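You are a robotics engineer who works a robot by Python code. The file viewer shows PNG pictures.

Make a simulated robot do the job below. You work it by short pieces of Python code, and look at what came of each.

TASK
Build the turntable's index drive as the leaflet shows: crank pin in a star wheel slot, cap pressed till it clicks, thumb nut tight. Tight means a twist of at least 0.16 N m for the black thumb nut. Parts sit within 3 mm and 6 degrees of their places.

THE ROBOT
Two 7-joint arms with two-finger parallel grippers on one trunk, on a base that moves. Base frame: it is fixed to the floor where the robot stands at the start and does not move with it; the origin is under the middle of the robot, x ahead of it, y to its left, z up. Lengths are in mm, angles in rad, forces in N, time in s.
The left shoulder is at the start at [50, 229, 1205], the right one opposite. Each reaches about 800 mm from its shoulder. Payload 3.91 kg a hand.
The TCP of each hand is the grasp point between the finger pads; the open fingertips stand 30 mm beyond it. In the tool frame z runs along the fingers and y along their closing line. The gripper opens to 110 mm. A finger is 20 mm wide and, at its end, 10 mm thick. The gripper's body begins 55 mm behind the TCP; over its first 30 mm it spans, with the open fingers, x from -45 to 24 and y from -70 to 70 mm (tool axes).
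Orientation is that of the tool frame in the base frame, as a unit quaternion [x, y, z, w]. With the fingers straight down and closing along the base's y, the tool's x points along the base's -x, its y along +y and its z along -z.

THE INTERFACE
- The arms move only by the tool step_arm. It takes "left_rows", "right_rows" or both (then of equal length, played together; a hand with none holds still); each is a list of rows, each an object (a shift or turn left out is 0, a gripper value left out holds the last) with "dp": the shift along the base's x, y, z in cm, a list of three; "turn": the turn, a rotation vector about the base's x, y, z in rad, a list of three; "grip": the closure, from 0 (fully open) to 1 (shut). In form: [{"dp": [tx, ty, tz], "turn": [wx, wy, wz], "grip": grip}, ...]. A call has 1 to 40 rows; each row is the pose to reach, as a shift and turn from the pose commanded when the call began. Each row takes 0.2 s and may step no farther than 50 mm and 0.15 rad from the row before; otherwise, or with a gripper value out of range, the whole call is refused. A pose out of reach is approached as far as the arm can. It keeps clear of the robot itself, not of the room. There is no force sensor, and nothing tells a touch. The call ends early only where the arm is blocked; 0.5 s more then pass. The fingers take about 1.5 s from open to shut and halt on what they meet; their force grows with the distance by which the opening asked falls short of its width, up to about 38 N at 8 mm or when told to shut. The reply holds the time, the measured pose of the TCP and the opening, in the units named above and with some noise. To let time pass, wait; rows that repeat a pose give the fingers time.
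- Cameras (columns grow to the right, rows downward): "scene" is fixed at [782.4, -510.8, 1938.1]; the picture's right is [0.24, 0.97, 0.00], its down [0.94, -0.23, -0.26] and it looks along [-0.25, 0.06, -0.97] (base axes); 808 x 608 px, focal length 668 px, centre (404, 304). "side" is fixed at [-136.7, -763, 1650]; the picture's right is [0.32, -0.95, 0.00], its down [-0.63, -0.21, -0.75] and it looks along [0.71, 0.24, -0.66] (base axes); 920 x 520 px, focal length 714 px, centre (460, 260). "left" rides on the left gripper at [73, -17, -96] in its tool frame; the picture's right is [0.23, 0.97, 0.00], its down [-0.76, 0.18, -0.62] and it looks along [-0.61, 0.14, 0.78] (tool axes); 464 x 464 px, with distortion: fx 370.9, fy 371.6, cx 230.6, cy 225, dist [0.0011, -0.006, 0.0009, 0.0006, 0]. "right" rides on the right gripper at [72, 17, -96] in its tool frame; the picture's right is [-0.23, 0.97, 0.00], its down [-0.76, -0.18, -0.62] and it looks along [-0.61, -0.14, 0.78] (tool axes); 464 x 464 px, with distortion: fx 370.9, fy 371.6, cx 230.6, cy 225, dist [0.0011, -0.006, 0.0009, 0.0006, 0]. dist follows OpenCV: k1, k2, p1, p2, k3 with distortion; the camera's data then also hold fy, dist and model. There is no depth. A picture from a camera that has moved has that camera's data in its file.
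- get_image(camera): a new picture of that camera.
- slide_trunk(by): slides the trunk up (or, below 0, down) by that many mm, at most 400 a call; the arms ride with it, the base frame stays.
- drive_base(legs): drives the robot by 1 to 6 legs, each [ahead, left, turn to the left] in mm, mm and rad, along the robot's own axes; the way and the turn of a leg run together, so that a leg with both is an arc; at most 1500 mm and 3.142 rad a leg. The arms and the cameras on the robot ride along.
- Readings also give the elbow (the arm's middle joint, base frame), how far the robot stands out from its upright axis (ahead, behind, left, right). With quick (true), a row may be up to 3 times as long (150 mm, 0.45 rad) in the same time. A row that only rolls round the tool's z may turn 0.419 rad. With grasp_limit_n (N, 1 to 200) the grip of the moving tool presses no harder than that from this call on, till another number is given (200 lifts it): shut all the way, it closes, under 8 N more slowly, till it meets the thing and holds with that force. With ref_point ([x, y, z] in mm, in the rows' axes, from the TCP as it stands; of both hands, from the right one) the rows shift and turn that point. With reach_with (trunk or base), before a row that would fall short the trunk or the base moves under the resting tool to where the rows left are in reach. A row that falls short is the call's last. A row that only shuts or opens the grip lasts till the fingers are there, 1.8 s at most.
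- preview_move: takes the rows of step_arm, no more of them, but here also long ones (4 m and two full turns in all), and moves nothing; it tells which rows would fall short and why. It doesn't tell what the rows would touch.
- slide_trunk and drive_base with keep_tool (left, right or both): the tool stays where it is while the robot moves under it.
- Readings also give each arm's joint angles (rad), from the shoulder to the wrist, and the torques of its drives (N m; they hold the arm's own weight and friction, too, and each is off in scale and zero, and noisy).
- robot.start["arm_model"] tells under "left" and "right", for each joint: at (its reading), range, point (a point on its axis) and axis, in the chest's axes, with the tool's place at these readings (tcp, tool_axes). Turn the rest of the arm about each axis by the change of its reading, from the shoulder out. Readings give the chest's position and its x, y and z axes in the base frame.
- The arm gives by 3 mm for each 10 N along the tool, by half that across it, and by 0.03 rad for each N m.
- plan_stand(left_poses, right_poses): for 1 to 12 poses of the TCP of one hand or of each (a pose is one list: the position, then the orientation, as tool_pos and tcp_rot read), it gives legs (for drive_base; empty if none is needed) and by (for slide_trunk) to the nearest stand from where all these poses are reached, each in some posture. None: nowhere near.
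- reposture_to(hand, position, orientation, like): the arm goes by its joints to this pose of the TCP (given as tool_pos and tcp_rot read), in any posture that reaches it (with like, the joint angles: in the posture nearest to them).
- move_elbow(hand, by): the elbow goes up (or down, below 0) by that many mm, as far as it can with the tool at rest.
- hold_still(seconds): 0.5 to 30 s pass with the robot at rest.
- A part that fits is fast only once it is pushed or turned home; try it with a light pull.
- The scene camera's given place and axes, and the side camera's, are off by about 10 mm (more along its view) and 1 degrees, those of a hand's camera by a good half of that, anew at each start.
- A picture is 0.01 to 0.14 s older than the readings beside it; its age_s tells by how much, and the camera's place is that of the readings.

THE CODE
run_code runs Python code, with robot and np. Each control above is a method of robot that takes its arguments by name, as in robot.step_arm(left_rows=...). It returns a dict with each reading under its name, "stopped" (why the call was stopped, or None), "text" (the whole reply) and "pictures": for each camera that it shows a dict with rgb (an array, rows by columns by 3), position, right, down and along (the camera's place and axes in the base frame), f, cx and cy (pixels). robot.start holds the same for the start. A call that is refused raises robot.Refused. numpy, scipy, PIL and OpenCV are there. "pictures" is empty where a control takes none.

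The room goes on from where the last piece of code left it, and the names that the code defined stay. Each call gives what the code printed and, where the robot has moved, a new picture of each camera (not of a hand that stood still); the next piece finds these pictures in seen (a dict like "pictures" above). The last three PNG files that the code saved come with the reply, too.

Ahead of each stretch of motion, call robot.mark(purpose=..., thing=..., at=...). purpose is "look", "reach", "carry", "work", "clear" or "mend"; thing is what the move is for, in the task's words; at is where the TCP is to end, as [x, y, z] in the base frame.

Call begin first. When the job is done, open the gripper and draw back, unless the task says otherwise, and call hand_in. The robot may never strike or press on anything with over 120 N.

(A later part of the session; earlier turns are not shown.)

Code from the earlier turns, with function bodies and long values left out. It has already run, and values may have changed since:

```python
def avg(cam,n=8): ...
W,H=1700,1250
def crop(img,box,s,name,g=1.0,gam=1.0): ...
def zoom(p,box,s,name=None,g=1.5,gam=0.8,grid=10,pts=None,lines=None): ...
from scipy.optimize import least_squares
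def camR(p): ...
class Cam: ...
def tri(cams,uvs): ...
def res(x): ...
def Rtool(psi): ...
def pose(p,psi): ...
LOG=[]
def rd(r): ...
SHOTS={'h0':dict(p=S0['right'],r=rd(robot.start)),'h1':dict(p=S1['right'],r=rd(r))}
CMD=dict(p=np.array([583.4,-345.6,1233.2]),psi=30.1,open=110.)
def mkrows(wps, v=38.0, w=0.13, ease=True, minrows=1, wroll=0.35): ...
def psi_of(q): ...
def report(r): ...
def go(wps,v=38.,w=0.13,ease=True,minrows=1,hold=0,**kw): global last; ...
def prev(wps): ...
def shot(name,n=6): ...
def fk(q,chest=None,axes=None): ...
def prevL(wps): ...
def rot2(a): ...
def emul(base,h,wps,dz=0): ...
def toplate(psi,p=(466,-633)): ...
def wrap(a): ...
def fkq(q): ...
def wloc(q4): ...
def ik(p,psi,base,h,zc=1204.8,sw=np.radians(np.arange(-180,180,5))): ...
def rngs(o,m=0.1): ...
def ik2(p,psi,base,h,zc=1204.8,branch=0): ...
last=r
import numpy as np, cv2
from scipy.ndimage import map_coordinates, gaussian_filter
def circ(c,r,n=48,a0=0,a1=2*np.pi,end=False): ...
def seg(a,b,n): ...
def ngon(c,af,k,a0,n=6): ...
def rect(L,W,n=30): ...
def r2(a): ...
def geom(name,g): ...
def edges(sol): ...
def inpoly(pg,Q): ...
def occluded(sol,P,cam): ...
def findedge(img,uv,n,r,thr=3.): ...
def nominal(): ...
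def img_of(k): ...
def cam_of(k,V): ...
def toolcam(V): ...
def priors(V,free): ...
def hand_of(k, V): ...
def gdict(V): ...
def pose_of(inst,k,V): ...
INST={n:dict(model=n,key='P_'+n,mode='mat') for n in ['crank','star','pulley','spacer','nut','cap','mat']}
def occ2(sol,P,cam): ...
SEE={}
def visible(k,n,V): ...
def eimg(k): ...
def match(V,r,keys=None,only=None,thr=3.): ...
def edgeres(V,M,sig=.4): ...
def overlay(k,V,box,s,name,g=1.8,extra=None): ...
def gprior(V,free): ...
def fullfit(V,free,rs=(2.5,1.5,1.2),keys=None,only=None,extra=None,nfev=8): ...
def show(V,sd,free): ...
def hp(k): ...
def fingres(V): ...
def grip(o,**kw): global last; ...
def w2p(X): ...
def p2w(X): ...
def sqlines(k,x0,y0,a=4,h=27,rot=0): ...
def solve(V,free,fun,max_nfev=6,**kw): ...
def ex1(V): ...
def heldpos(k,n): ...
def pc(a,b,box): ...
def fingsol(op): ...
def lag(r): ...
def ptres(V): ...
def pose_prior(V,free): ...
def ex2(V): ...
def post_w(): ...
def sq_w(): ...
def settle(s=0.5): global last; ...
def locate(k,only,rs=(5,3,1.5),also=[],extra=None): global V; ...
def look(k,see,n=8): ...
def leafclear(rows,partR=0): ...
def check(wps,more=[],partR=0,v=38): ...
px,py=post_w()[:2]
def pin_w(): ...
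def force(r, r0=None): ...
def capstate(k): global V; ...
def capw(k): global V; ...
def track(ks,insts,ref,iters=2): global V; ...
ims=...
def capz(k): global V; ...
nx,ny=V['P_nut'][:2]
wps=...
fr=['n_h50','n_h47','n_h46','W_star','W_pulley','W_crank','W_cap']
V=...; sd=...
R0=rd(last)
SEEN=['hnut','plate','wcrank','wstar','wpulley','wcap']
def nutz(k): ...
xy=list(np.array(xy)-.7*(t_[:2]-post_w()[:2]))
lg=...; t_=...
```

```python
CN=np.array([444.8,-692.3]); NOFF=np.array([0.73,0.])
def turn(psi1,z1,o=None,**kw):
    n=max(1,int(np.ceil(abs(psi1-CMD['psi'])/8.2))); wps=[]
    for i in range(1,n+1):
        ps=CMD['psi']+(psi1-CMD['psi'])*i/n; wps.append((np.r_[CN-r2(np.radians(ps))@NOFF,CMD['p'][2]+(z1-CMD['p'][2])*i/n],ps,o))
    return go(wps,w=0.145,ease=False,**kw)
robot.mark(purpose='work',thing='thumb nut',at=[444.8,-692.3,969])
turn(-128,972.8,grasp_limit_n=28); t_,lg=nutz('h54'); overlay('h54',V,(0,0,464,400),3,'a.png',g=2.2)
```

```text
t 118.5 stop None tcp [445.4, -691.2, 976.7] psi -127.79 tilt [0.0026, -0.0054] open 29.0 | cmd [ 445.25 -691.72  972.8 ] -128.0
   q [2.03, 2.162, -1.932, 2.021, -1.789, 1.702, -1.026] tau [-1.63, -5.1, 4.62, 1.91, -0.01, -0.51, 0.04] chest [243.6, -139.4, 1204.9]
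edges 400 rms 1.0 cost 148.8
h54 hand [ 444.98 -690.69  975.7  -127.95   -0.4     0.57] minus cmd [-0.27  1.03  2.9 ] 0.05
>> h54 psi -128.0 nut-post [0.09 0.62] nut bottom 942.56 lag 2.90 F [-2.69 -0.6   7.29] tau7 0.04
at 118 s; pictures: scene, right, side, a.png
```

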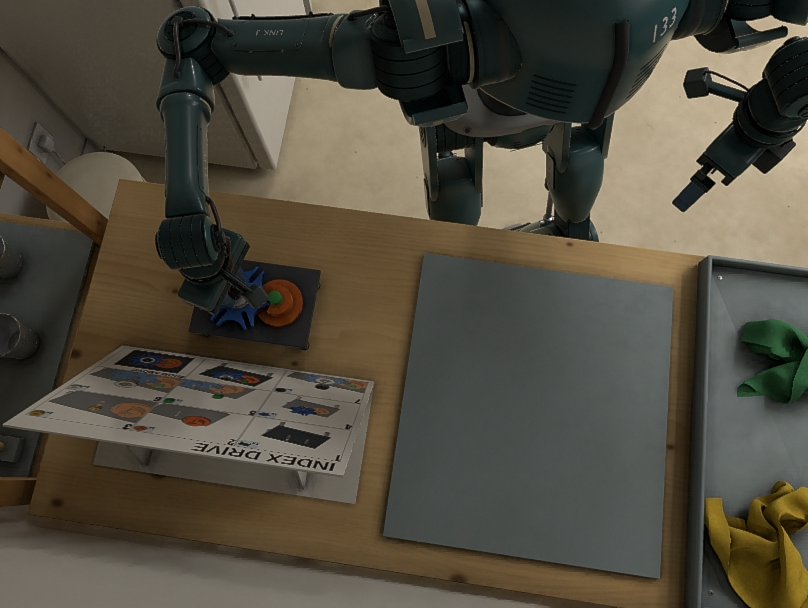

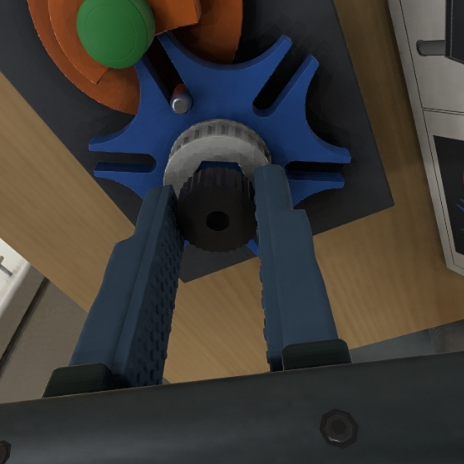

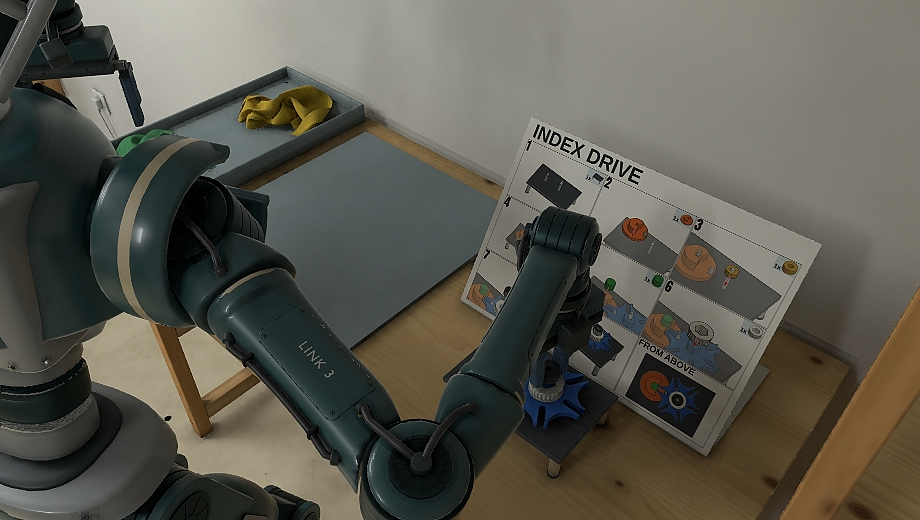

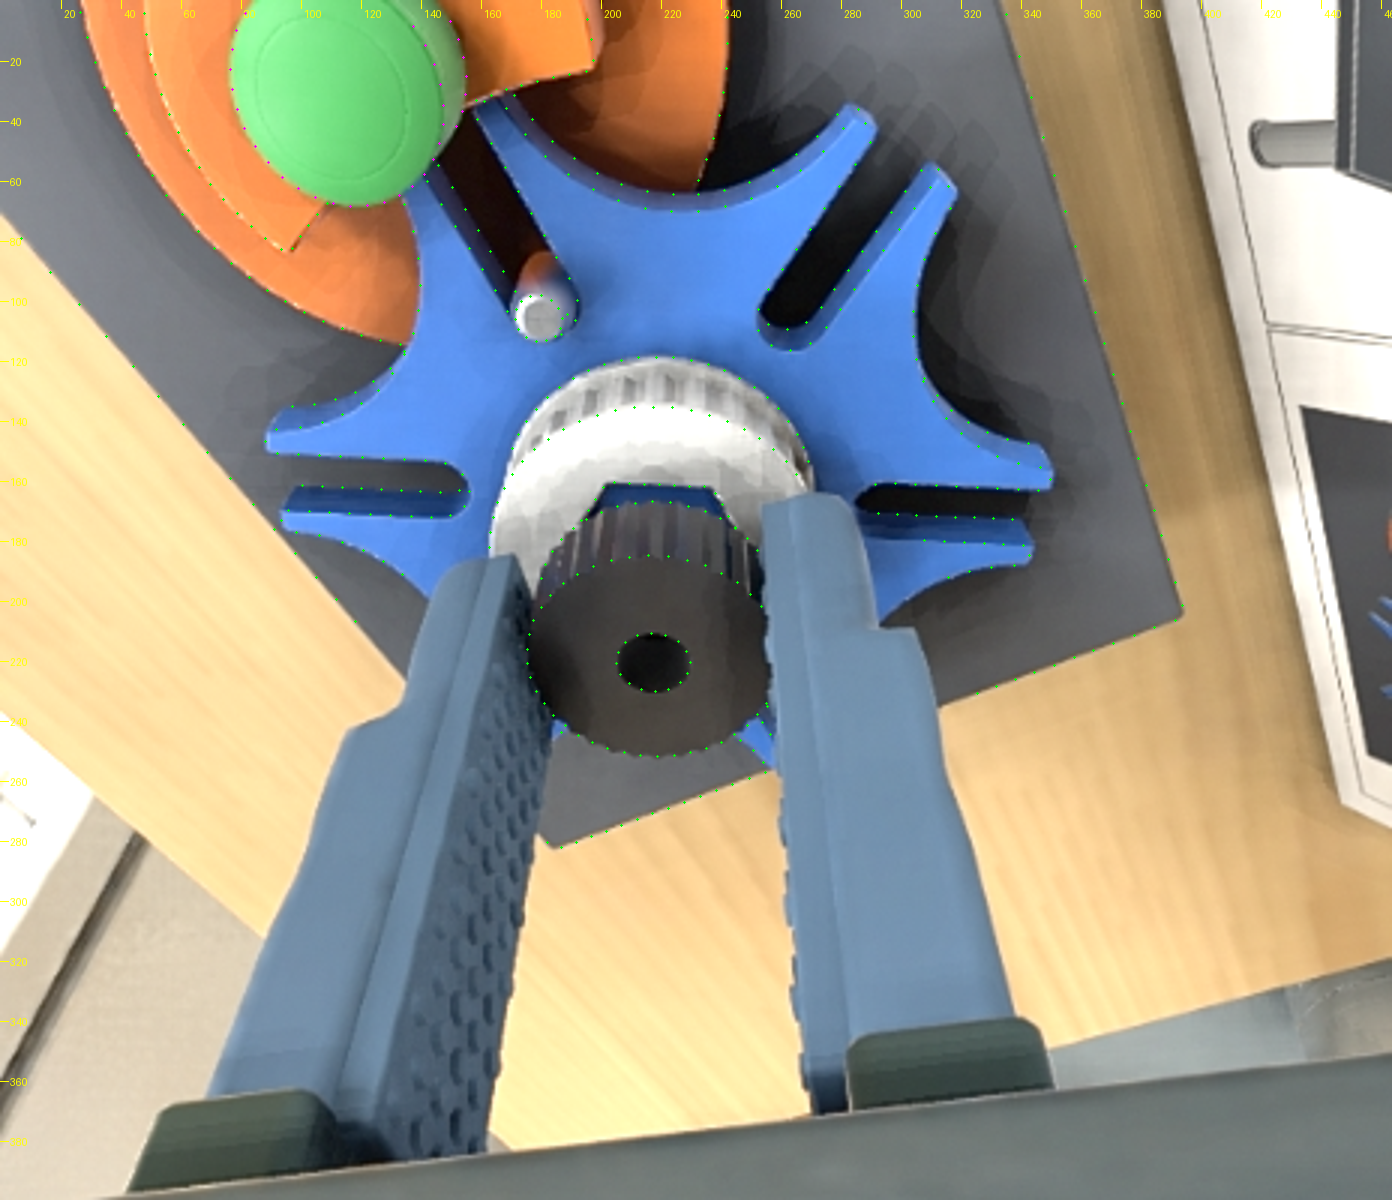

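```python
turn(-233,972.5); t_,lg=nutz('h55')
if abs(last['right_joint torques'][6])<.15: turn(-338,972.0); t_,lg=nutz('h56'); overlay('h56',V,(0,0,464,400),3,'a.png',g=2.2)
```

```text
t 121.4 stop None tcp [446.1, -691.4, 975.4] psi 127.18 tilt [0.0018, -0.0054] open 29.0 | cmd [ 445.24 -692.88  972.5 ] -233.0
   q [2.021, 2.159, -1.93, 2.016, -1.787, 1.693, 0.799] tau [-1.48, -5.27, 4.9, 1.81, 0.04, -0.66, 0.1] chest [243.5, -139.4, 1205.1]
edges 407 rms 1.23 cost 213.1
h55 hand [ 445.08 -691.06  975.02  127.09    0.72    0.21] minus cmd [-0.15  1.82  2.52] 360.09
>> h55 psi -233.0 nut-post [0.24 1.38] nut bottom 941.87 lag 2.52 F [-3.37 -0.41  6.85] tau7 0.1
t 124.3 stop None tcp [443.1, -692.3, 975.5] psi 22.26 tilt [0.0023, -0.0016] open 29.0 | cmd [ 444.12 -692.57  972.  ] -338.0
   q [2.086, 2.178, -1.96, 2.018, -1.813, 1.731, 2.621] tau [-0.28, -6.13, 4.29, 2.36, 0.44, -0.58, 0.06] chest [243.0, -138.7, 1206.6]
edges 449 rms 1.16 cost 219.1
h56 hand [ 445.18 -691.6   974.39   22.17    0.43    0.01] minus cmd [1.06 0.97 2.39] 360.17
>> h56 psi -338.0 nut-post [1.07 0.85] nut bottom 941.24 lag 2.39 F [-4.07 -2.84  6.89] tau7 0.06
at 124 s; pictures: scene, right, side, a.png
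```

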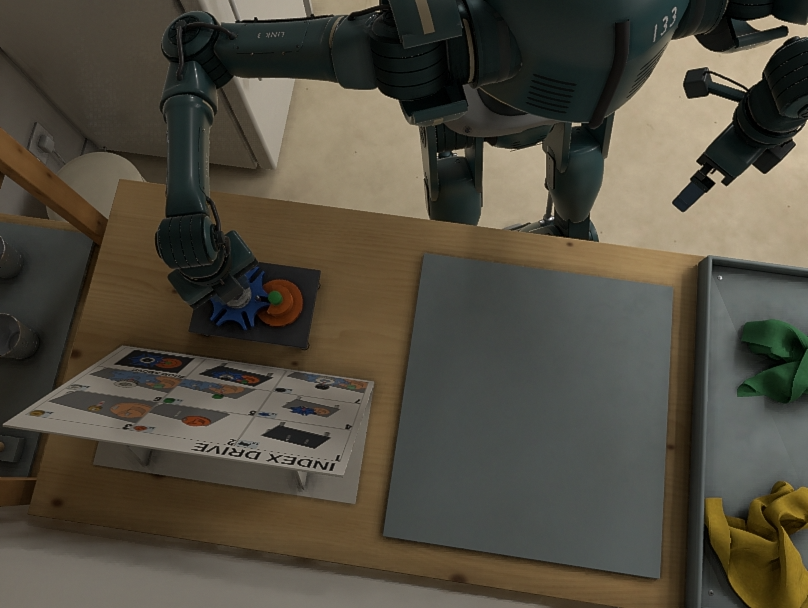

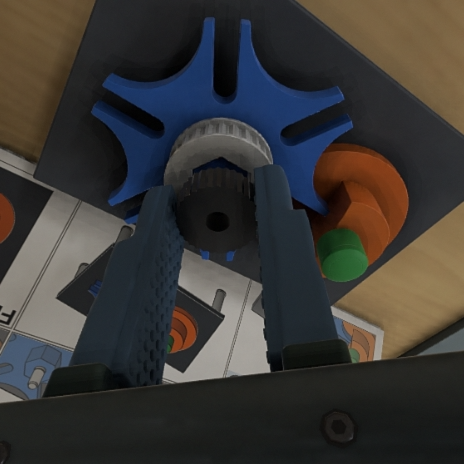

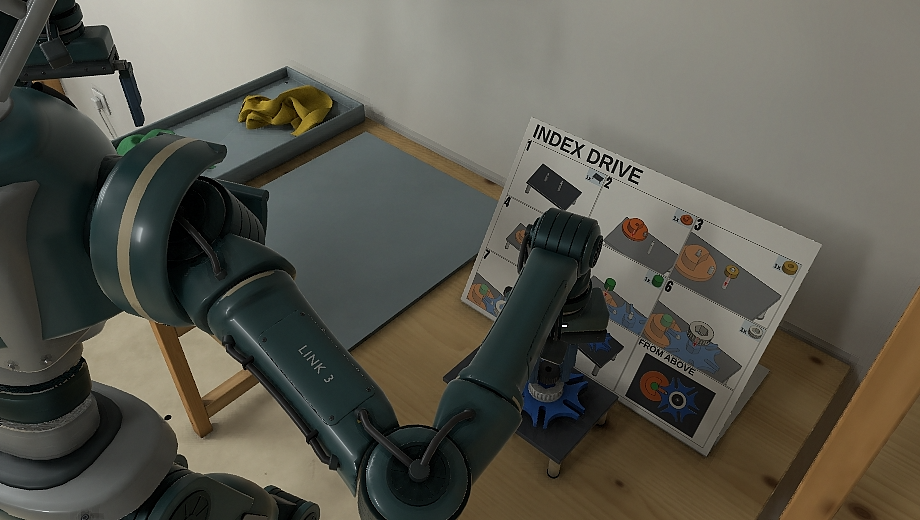

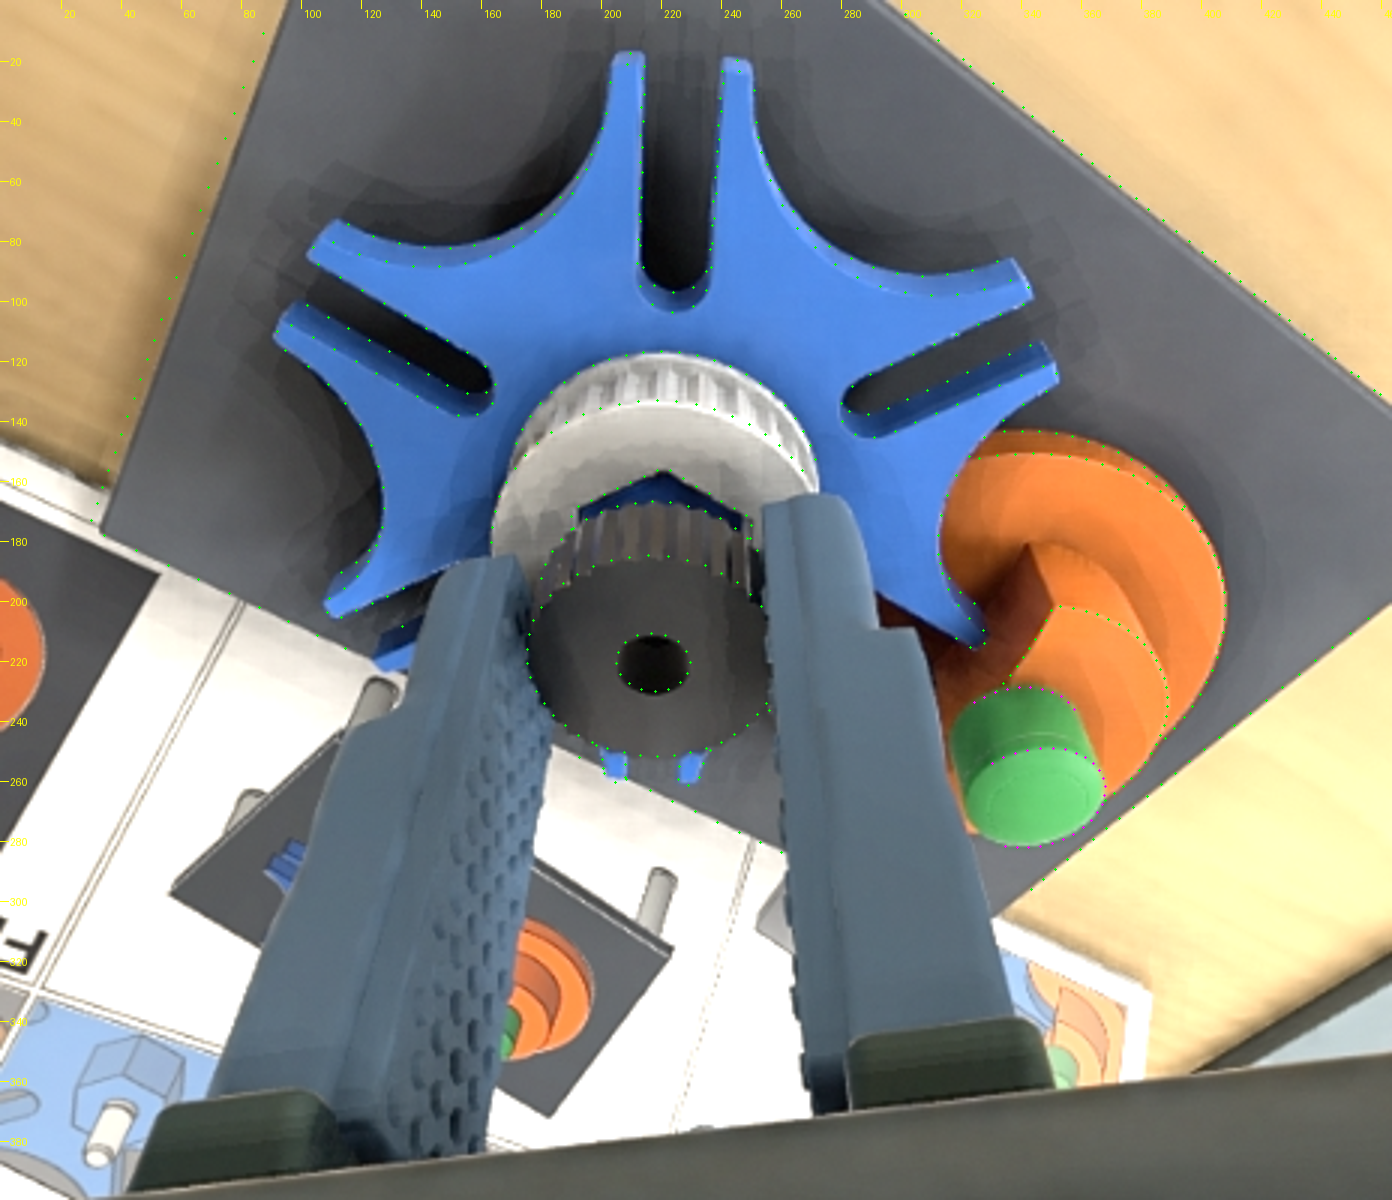

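```python
import inspect
print(SEEN)
from PIL import Image
p=robot.get_image(camera='right')['pictures']['right']
Image.fromarray(p['rgb']).resize((928,928),Image.LANCZOS).save('r.png')
```

```text
['hnut', 'plate', 'wcrank', 'wstar', 'wpulley', 'wcap']
at 124 s; pictures: r.png
```

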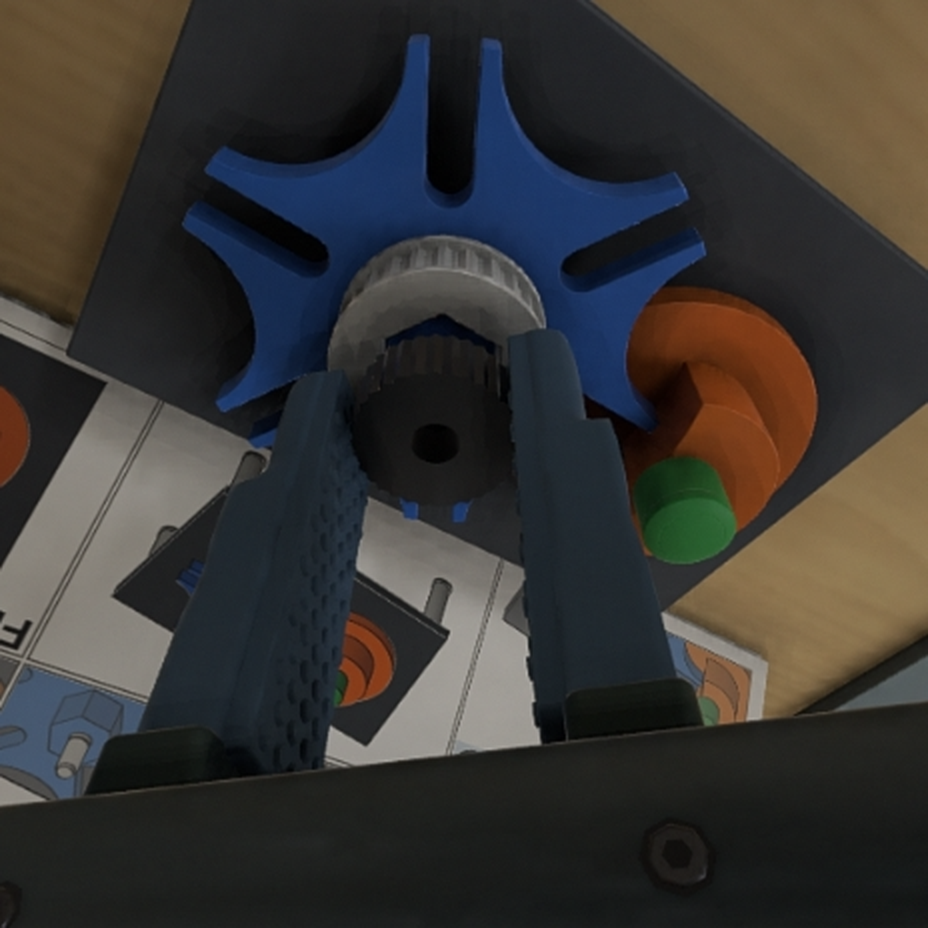

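```python
def regrip(psi1,z,xy=(444.75,-692.2),o=41.,lim=28):
    global last
    p1=np.r_[xy,z]; dp=[float(a) for a in (p1-CMD['p'])/10]; g=float(1-o/110)
    rows=[dict(dp=dp,turn=[0,0,0]),dict(dp=dp,turn=[0,0,0],grip=g)]
    A=np.radians(psi1-CMD['psi']); n=int(np.ceil(abs(A)/0.39+1.0)); sp=np.ones(n); sp[0]=.55; sp[-1]=.45
    for a in np.cumsum(sp)/sp.sum()*A: rows.append(dict(dp=dp,turn=[0,0,float(a)],grip=g))
    pv=robot.preview_move(right_rows=rows)['text']; print(len(rows),pv)
    if 'every row' not in pv: return None
    r=robot.step_arm(right_rows=rows); CMD.update(p=p1,psi=float(psi1),open=o); last=r; LOG.append(rd(r)); report(r)
    if r['stopped']: print(r['text'])
    return r
robot.mark(purpose='work',thing='black thumb nut',at=[444.75,-692.2,974.4])
r=regrip(-30,974.4)
if r and not r['stopped']:
    look('h57',['plate','wcrank','wstar','wpulley','wcap','hnut'],6); SEE['h57']=['plate','wcrank','wstar','wpulley','wcap']
    locate('h57',['plate','wcrank','wstar','wpulley'],rs=(4,2,1.3)); print(post_w())
    overlay('h57',V,(100,80,340,320),4,'o.png',g=2.2)
```

```text
17 every row is in reach
t 128.4 stop None tcp [442.8, -692.6, 975.6] psi -29.91 tilt [0.0049, 0.0028] open 41.0 | cmd [ 444.75 -692.2   974.4 ] -30.0
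   q [1.749, 2.122, -1.796, 2.016, -1.684, 1.543, -2.723] tau [-0.93, -2.59, 7.14, 1.48, 0.14, 0.13, -0.05] chest [243.9, -140.2, 1205.1]
edges 498 rms 1.22 cost 255.1
h57 hand [ 444.51 -692.16  974.78  -30.21    0.2    -0.21] minus cmd [-0.24  0.04  0.38] -0.21
[ 444.56 -692.27  950.08]
at 128 s; pictures: scene, right, side, o.png
```

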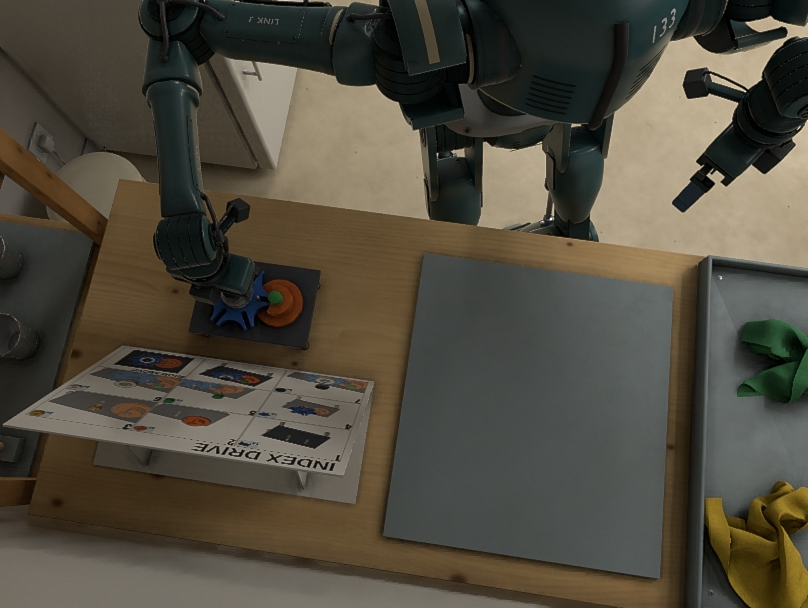

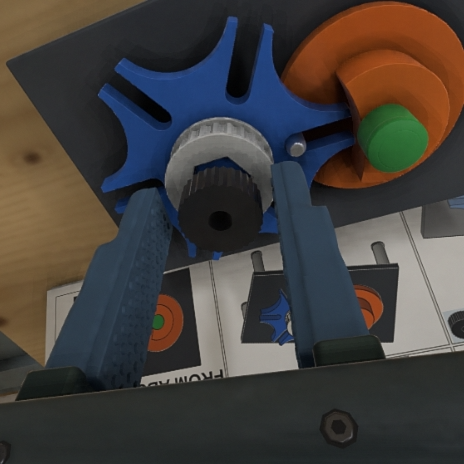

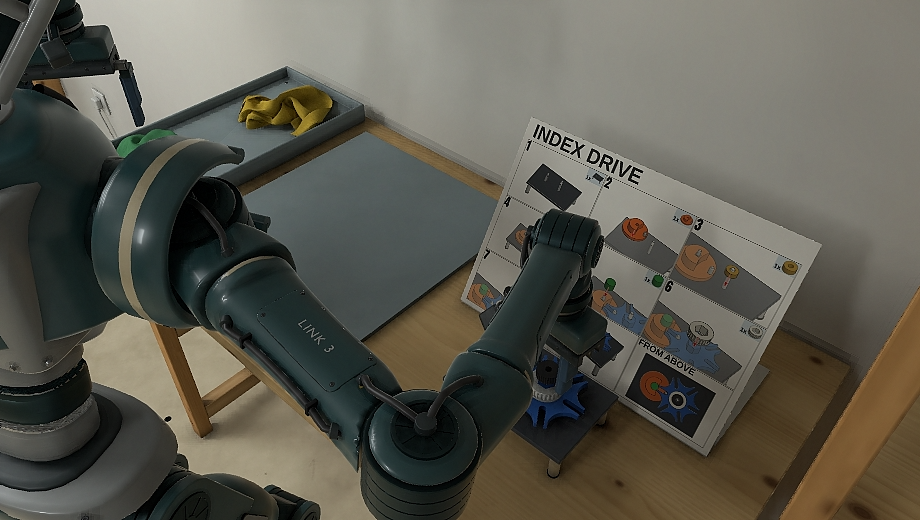

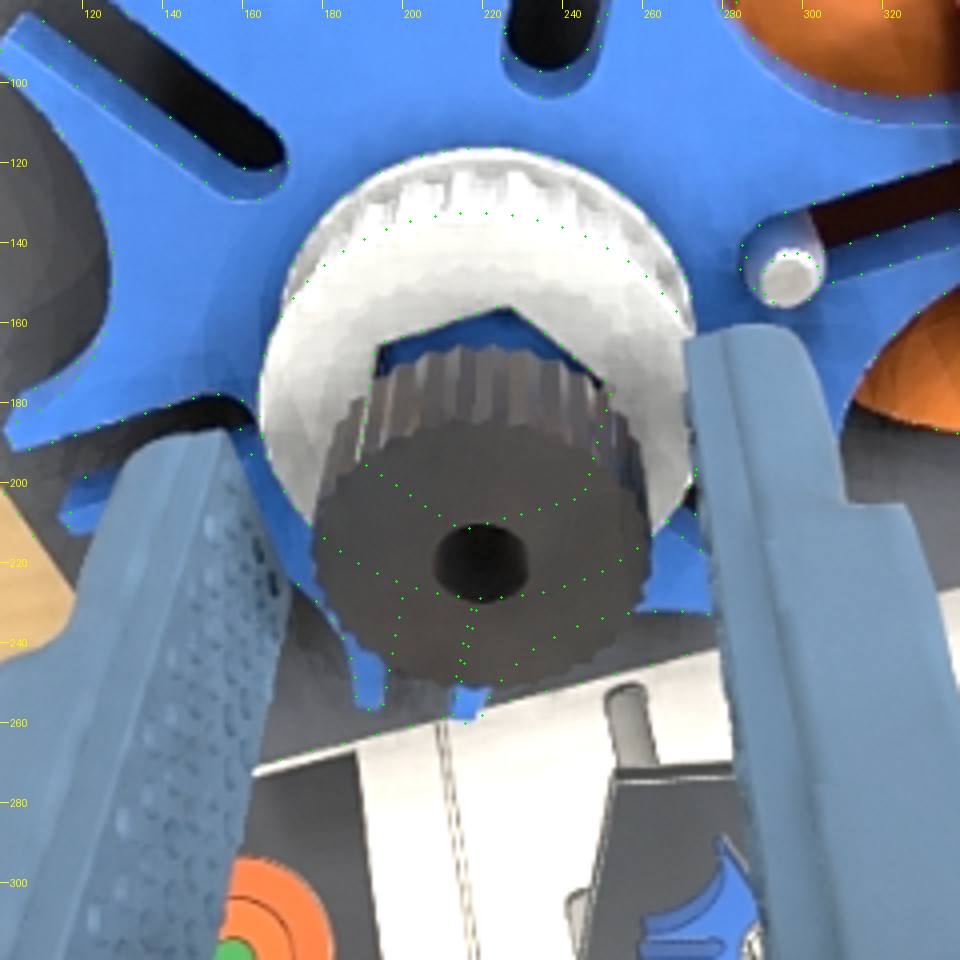

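```python
H0=V['H_nut'].copy()
NOFF=np.array([0.,0.]); CN=np.array([444.75,-692.2])
robot.mark(purpose='work',thing='black thumb nut',at=[444.75,-692.2,972.0])
grip(0,grasp_limit_n=28)
r=turn(-190,972.3)
look('h58',SEEN,6); locate('h58',['plate','wcrank','wstar','wpulley'],rs=(4,2,1.3))
V2,sd,M=fullfit(V,['H_nut'],rs=(4,2,1.3),keys=['h58'],only=['hnut']); print(V2['H_nut'],sd.get('H_nut') if hasattr(sd,'get') else sd)
V=V2
t_,e_=heldpos('h58','hnut'); print(t_,t_[:2]-post_w()[:2],'lag',hp('h58')[2]-CMD['p'][2],force(last,R0),last['right_joint torques'][6])
overlay('h58',V,(100,80,340,320),4,'o.png',g=2.5)
```

```text
t 129.6 stop None tcp [444.6, -692.9, 974.3] psi -30.02 tilt [0.0049, 0.0028] open 28.3 | cmd [ 444.75 -692.2   974.4 ] -30.0
   q [1.747, 2.122, -1.796, 2.018, -1.682, 1.541, -2.719] tau [-0.95, -2.13, 7.35, 0.36, -0.62, 0.03, 0.0] chest [244.0, -139.8, 1205.1]
t 134.0 stop None tcp [445.8, -692.6, 975.0] psi 169.79 tilt [0.0036, -0.0043] open 28.3 | cmd [ 444.75 -692.2   972.3 ] -190.0
   q [1.88, 2.138, -1.857, 2.021, -1.733, 1.616, 0.072] tau [-2.75, -2.33, 5.27, 1.47, 0.18, 1.07, 0.09] chest [244.7, -139.7, 1203.5]
edges 436 rms 1.27 cost 243.4
h58 hand [ 445.5  -690.75  974.83  169.9     0.23    1.02] minus cmd [0.75 1.45 2.53] 359.9
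edges 12 rms 3.77 cost 60.9
[    5.62     4.87   -43.68 -4651.83] [2.55 0.66 3.64 0.03]
[ 439.15 -695.35  931.23] [-5.41 -3.08] lag 2.5294557105444255 [ 6.24 -1.42  1.27] 0.09
at 134 s; pictures: scene, right, side, o.png
```

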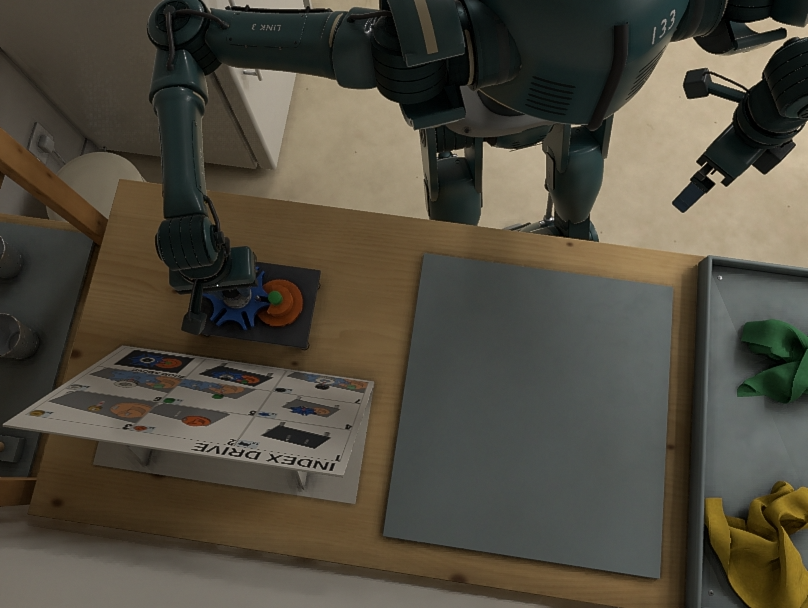

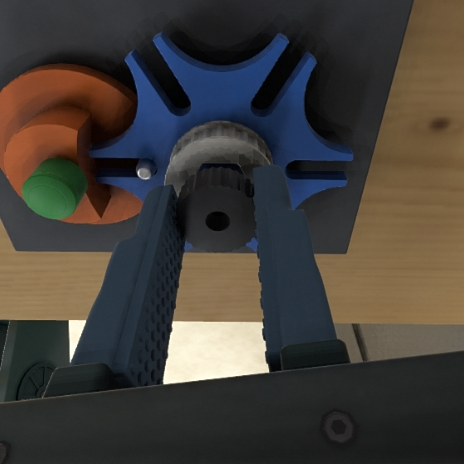

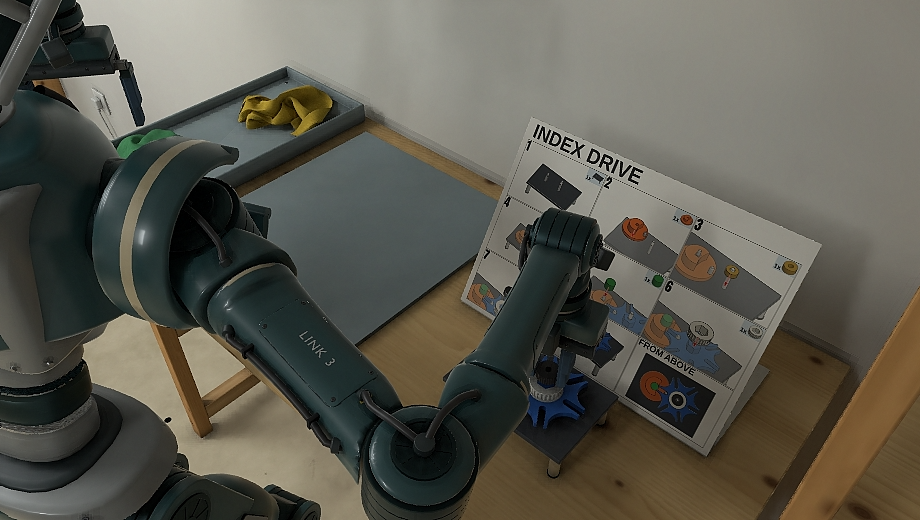

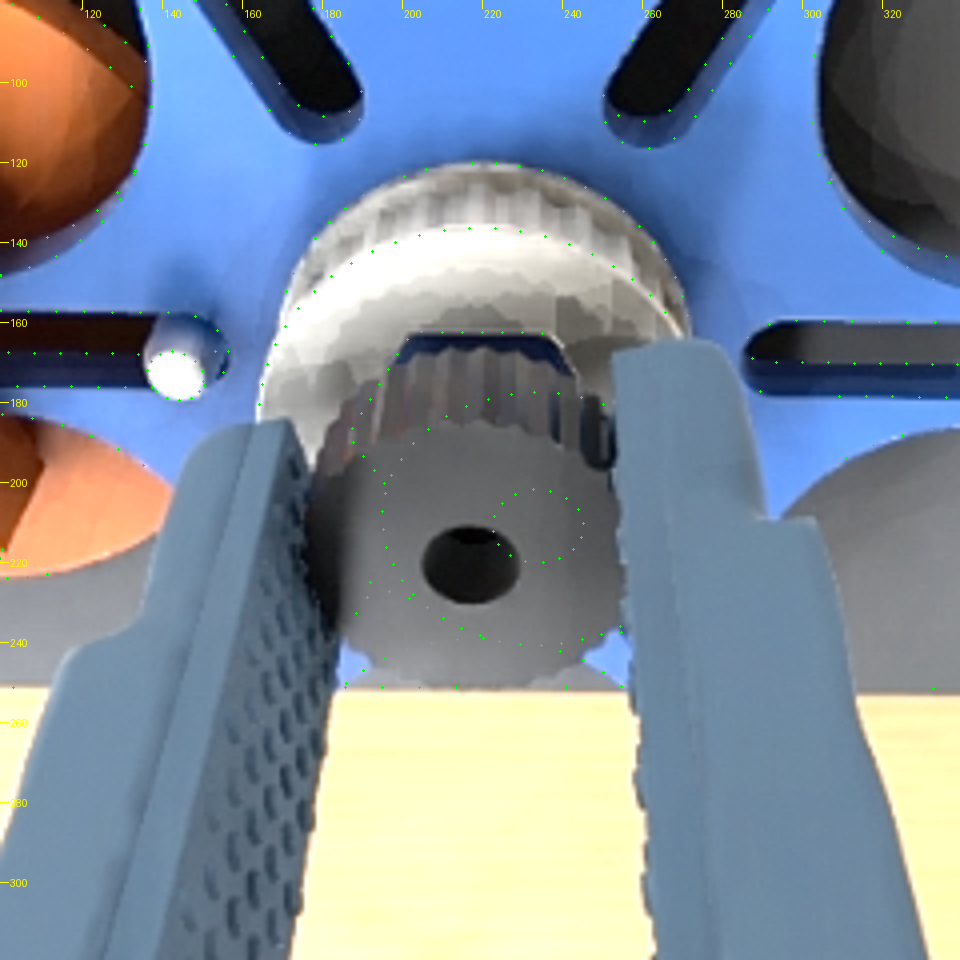

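```python
V['H_nut']=H0.copy()
print(list(SHOTS.keys())[-10:])
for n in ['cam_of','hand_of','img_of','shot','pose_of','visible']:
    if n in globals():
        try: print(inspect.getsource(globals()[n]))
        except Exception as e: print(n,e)
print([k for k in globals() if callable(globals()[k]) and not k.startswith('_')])
print({k:np.round(v,2) for k,v in V.items() if not k.startswith('n_')})
```

```text
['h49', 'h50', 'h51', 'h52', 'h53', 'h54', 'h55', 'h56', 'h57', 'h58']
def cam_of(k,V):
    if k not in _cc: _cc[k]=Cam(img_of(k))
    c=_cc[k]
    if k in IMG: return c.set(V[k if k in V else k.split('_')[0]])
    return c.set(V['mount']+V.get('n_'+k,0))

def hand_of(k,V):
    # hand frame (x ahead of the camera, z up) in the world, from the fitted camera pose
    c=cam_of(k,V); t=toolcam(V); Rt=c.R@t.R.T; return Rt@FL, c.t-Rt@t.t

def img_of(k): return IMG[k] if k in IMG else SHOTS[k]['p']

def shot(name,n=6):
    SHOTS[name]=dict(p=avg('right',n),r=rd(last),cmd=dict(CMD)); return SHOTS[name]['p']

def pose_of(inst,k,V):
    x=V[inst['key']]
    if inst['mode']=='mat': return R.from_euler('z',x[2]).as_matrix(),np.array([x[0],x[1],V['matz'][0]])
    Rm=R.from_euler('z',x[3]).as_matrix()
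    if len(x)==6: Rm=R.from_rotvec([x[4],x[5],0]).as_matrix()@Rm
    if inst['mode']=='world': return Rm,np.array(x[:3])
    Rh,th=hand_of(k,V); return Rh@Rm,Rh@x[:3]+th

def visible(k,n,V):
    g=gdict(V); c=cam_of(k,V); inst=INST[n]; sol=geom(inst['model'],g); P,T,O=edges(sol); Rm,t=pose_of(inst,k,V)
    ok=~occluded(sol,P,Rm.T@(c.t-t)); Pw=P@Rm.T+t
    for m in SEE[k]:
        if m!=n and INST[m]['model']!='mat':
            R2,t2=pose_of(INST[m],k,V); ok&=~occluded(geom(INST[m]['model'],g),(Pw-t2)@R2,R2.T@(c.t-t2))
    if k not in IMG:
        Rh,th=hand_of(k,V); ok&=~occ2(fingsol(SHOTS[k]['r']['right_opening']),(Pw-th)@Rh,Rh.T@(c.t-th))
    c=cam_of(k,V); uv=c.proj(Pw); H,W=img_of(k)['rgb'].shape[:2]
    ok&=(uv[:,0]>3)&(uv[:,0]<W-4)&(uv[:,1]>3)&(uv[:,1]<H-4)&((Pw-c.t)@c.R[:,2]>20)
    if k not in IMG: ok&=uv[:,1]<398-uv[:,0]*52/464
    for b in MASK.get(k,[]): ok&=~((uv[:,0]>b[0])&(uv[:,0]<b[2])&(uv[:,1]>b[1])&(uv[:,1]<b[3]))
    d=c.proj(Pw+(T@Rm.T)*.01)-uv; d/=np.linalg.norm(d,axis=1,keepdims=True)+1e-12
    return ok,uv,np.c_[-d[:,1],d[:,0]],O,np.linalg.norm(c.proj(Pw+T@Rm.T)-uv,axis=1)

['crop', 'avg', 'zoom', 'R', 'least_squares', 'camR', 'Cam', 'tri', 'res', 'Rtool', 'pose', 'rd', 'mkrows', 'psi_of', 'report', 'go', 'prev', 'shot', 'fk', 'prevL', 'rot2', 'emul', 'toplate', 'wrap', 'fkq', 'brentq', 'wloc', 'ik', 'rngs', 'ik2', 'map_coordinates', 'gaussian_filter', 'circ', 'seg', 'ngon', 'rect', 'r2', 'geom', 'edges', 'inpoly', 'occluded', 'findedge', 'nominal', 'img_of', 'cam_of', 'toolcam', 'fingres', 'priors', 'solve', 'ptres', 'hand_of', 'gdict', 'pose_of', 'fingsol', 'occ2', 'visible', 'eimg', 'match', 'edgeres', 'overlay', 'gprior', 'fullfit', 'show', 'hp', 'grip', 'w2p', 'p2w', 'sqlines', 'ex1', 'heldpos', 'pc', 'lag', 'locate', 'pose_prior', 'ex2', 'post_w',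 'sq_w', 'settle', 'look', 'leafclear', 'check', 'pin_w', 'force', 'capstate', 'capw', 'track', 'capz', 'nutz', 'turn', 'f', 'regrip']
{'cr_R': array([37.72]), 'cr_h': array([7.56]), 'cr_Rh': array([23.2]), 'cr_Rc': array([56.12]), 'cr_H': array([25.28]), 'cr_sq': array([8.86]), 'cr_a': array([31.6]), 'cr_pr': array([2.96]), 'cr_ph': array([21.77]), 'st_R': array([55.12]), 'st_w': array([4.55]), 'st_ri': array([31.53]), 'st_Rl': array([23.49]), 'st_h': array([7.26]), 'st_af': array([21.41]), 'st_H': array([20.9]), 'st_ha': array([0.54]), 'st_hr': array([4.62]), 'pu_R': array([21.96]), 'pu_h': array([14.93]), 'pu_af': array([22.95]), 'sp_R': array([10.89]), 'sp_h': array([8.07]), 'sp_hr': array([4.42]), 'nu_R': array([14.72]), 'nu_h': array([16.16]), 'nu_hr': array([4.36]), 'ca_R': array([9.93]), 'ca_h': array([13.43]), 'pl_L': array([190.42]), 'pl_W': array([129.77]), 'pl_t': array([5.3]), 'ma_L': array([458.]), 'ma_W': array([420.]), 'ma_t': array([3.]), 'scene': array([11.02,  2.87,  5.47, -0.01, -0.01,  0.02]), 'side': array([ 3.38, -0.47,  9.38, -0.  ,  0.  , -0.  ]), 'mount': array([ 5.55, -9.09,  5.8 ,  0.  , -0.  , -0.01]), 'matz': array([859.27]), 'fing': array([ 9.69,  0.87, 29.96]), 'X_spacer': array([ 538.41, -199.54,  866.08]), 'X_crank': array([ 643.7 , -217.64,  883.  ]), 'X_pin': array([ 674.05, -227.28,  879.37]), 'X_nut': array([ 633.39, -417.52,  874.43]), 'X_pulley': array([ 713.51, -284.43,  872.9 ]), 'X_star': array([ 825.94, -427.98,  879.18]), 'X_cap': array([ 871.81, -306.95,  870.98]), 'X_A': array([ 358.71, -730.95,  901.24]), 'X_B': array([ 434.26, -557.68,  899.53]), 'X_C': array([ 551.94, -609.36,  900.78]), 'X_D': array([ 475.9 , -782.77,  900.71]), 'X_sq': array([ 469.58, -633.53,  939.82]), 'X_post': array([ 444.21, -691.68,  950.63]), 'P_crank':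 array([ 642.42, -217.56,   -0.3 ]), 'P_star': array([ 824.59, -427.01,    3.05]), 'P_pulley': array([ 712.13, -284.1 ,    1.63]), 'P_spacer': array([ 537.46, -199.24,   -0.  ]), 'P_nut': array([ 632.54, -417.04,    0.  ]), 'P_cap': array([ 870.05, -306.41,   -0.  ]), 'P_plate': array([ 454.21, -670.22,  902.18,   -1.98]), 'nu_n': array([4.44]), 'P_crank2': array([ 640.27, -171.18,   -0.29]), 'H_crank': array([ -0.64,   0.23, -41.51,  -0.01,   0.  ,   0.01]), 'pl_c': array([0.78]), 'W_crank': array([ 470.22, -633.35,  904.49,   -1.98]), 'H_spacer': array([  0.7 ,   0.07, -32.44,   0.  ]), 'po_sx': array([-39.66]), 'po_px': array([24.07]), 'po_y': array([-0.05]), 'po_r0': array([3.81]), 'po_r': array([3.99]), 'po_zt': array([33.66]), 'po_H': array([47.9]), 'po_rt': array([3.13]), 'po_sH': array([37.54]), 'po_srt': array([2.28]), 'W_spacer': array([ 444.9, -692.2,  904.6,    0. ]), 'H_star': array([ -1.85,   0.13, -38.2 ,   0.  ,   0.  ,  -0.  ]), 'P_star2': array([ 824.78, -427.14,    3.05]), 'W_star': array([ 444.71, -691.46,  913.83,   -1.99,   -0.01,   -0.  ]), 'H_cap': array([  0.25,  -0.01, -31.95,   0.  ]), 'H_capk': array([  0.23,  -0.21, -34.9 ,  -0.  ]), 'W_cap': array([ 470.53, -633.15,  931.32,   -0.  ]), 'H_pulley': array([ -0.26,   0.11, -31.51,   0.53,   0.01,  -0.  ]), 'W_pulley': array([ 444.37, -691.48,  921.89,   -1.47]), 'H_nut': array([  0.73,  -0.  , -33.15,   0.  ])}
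at 134 s; pictures: none, as the robot has not moved
```

```python
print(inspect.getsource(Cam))
from scipy import ndimage as ndi
def holec(k,guess=(218,220),rad=16):
    p=img_of(k); a=(p['f32'] if 'f32' in p else p['rgb'].astype(float)).mean(2)
    u0,v0=guess
    for it in range(3):
        yy,xx=np.mgrid[int(v0)-rad:int(v0)+rad+1,int(u0)-rad:int(u0)+rad+1]; w=a[yy,xx]
        rr=np.hypot((xx-u0)/12.,(yy-v0)/9.7)
        out=np.median(w[(rr>1.15)&(rr<1.5)]); ins=np.median(w[rr<.6])
        m=np.clip((out-w)/(out-ins),0,1); m=np.where(m>.65,1,np.where(m<.25,0,(m-.25)/.4)); m*=rr<1.3
        u0=(m*xx).sum()/m.sum(); v0=(m*yy).sum()/m.sum()
    return np.array([u0,v0]),m.sum()
def nuttop(k,guess=(218,220)):
    uv,A=holec(k,guess); c=cam_of(k,V); pc_=V['W_pulley'][:2]
    f=lambda x:c.proj(np.array([x]))[0]-uv
    out=[]
    s=least_squares(lambda x:np.r_[f(x)*3,x[:2]-post_w()[:2]],np.r_[post_w()[:2],957.])
    Rh,th=hand_of(k,V)
    print(k,'psi',SHOTS[k]['cmd']['psi'],'uv',uv.round(2),'A',round(A),'top',s.x.round(2),'bottom %.2f'%(s.x[2]-V['nu_h'][0]),'hand',hp(k).round(2),'inhand',(Rh.T@(s.x-th)).round(2), 'rd z',SHOTS[k]['r']['right_tool_pos'][2],'cmdz',SHOTS[k]['cmd']['p'][2])
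    return s.x
for k in ['h52','h53','h54','h55','h56','h57','h58']:
    try: nuttop(k)
    except Exception as e: print(k,e)
ims=[zoom(img_of(k),(160,110,280,260),3.5,None,g=2.5,grid=20) for k in ['h53','h54','h55','h56','h57','h58']]
W=Image.new('RGB',(ims[0].width*3,ims[0].height*2))
for i,im in enumerate(ims): W.paste(im,((i%3)*im.width,(i//3)*im.height))
W.save('m.png')
```

```text
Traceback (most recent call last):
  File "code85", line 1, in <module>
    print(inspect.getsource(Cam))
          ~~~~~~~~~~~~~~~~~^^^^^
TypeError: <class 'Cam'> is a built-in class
at 134 s; pictures: none, as the robot has not moved
```

```python
from scipy import ndimage as ndi
def holec(k,guess=(218,220),rad=16):
    p=img_of(k); a=(p['f32'] if 'f32' in p else p['rgb'].astype(float)).mean(2)
    u0,v0=guess
    for it in range(3):
        yy,xx=np.mgrid[int(v0)-rad:int(v0)+rad+1,int(u0)-rad:int(u0)+rad+1]; w=a[yy,xx]
        rr=np.hypot((xx-u0)/12.,(yy-v0)/9.7)
        out=np.median(w[(rr>1.15)&(rr<1.5)]); ins=np.median(w[rr<.6])
        m=np.clip((out-w)/(out-ins),0,1); m=np.where(m>.65,1,np.where(m<.25,0,(m-.25)/.4)); m*=rr<1.3
        u0=(m*xx).sum()/m.sum(); v0=(m*yy).sum()/m.sum()
    return np.array([u0,v0]),m.sum()
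def nuttop(k,guess=(218,220)):
    uv,A=holec(k,guess); c=cam_of(k,V)
    f=lambda x:c.proj(np.array([x]))[0]-uv
    s=least_squares(lambda x:np.r_[f(x)*3,x[:2]-post_w()[:2]],np.r_[post_w()[:2],957.])
    Rh,th=hand_of(k,V)
    print(k,'psi',SHOTS[k]['cmd']['psi'],'uv',uv.round(2),'A',round(A),'top',s.x.round(2),'bottom %.2f'%(s.x[2]-V['nu_h'][0]),'hand',hp(k).round(2),'inhand',(Rh.T@(s.x-th)).round(2), 'rd z',SHOTS[k]['r']['right_tool_pos'][2],'cmdz',SHOTS[k]['cmd']['p'][2])
    return s.x
for k in ['h52','h53','h54','h55','h56','h57','h58']:
    try: nuttop(k)
    except Exception as e: print(k,e)
ims=[zoom(img_of(k),(160,110,280,260),3.5,None,g=2.5,grid=20) for k in ['h53','h54','h55','h56','h57','h58']]
W=Image.new('RGB',(ims[0].width*3,ims[0].height*2))
for i,im in enumerate(ims): W.paste(im,((i%3)*im.width,(i//3)*im.height))
W.save('m.png')
```

```text
h52 psi -38.0 uv [217.81 220.53] A 362 top [ 445.45 -691.66  961.36] bottom 945.20 hand [ 445.06 -691.52  977.95  -38.38    0.21   -0.39] inhand [  0.45   0.24 -16.59] rd z 978.2 cmdz 978.0
h53 psi -38.0 uv [217.75 220.41] A 362 top [ 445.52 -691.61  959.07] bottom 942.91 hand [ 444.91 -691.1   976.25  -38.44    0.12   -0.41] inhand [  0.84   0.1  -17.18] rd z 976.9 cmdz 973.0
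h54 psi -128.0 uv [217.13 220.55] A 369 top [ 444.16 -691.71  958.08] bottom 941.92 hand [ 444.98 -690.69  975.7  -127.95   -0.4     0.57] inhand [  1.19  -0.2  -17.63] rd z 976.7 cmdz 972.8
h55 psi -233.0 uv [217.43 220.87] A 378 top [ 445.16 -692.05  960.09] bottom 943.93 hand [ 445.08 -691.06  975.02  127.09    0.72    0.21] inhand [ -0.64   0.48 -14.94] rd z 975.4 cmdz 972.5
h56 psi -338.0 uv [217.19 221.28] A 368 top [ 444.49 -691.52  959.46] bottom 943.30 hand [ 445.18 -691.6   974.39   22.17    0.43    0.01] inhand [ -0.5    0.33 -14.94] rd z 975.5 cmdz 972.0
h57 psi -30.0 uv [220.   220.44] A 368 top [ 445.35 -691.52  958.34] bottom 942.18 hand [ 444.51 -692.16  974.78  -30.21    0.2    -0.21] inhand [  0.47   1.03 -16.44] rd z 975.6 cmdz 974.4
h58 psi -190.0 uv [217.25 220.73] A 380 top [ 445.13 -691.09  958.43] bottom 942.27 hand [ 445.5  -690.75  974.83  169.9     0.23    1.02] inhand [  0.37   0.11 -16.4 ] rd z 975.0 cmdz 972.3
at 134 s; pictures: m.png
```

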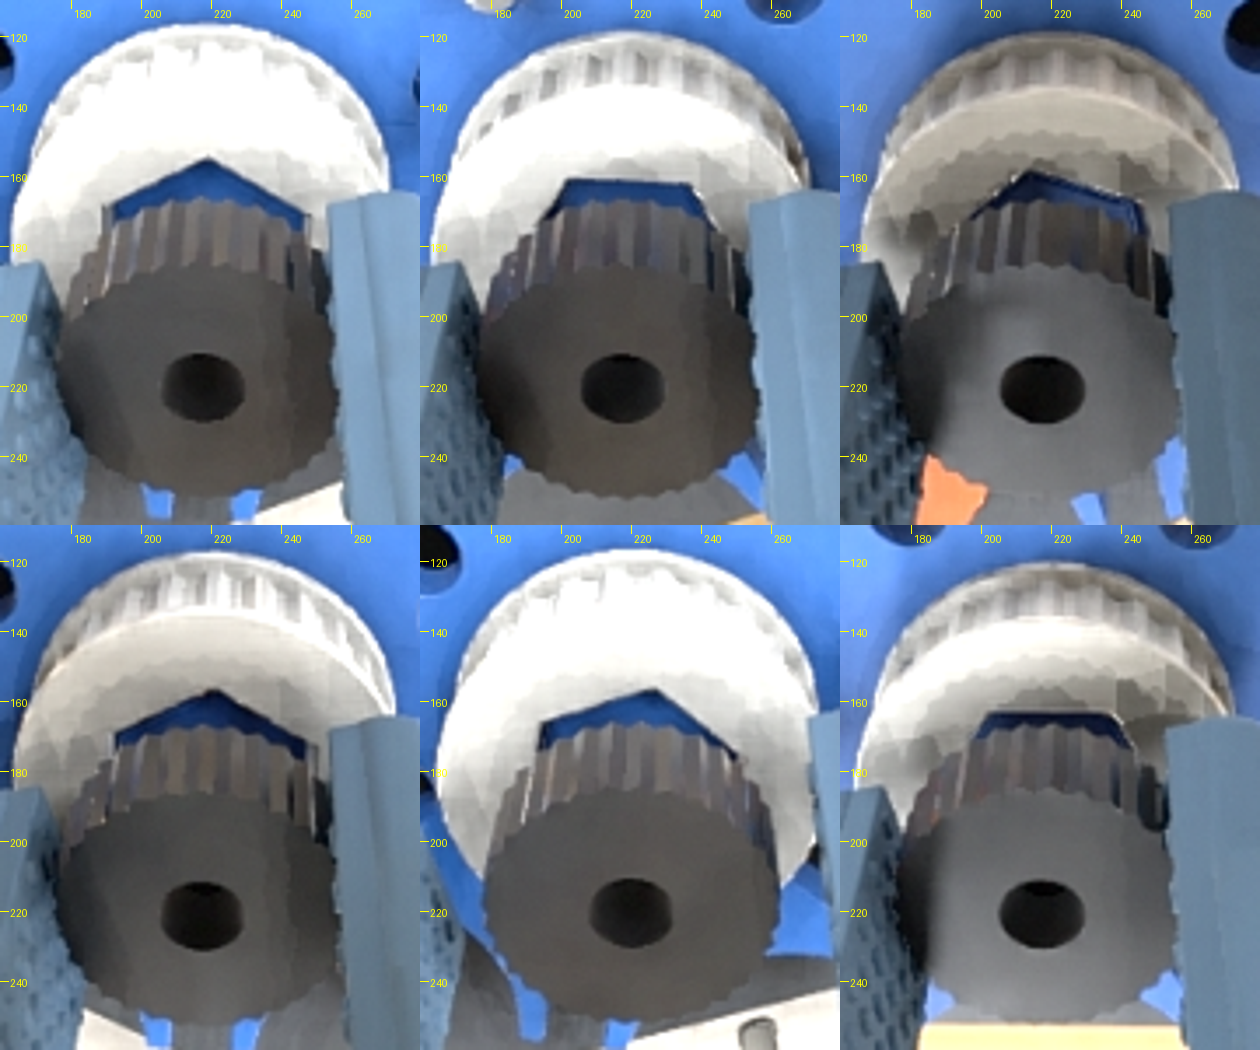

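```python
ks=['h52','h53','h54','h55','h56','h57','h58']
ims=[]
for k in ks:
    uv,A=holec(k); a=img_of(k)['f32'].mean(2)
    yy,xx=np.mgrid[-13:13:0.1,-15:15:0.1]
    w=map_coordinates(a,[yy+uv[1],xx+uv[0]],order=3)
    ins=np.median(w[100:200,110:190]); 
    ims.append(Image.fromarray(np.clip(w/ins*110,0,255).astype(np.uint8)))
    print(k,np.round(map_coordinates(a,[np.arange(-12,6)+uv[1],np.full(18,uv[0])],order=1),1))
W=Image.new('L',(300*4,260*2))
for i,im in enumerate(ims): W.paste(im,((i%4)*300,(i//4)*260))
W.save('m.png')
```

```text
h52 [25.3 26.  16.8  5.4  3.4  3.6  3.6  3.5  3.5  3.6  3.5  3.6  3.8  4.1  4.4  4.8  5.2  5.2]
h53 [25.  25.9 17.5  3.6  3.5  3.7  3.5  3.7  3.6  3.4  3.7  3.6  3.4  3.9  4.3  4.7  5.1  5.4]
h54 [21.8 22.5 12.7  2.   1.5  3.4  4.1  4.1  4.   3.6  3.7  4.1  3.8  3.5  3.7  3.9  4.   4.5]
h55 [35.4 37.1 25.7  5.   1.   1.9  2.8  2.4  2.7  2.8  2.6  2.5  2.4  2.7  2.8  2.7  2.5  2.2]
h56 [22.3 21.8 15.8  2.5  0.6  0.9  1.6  3.   3.2  3.2  3.   2.8  2.7  2.4  2.6  2.3  2.2  2.4]
h57 [25.2 26.  16.3  4.2  4.2  4.4  4.1  3.6  3.3  3.5  3.7  3.4  3.7  3.9  4.7  5.5  5.5  5.4]
h58 [33.9 34.9 23.3  5.8  0.7  0.7  0.3  2.5  3.7  4.   3.9  3.6  3.6  3.7  3.9  3.6  3.7  4. ]
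at 134 s; pictures: m.png
```

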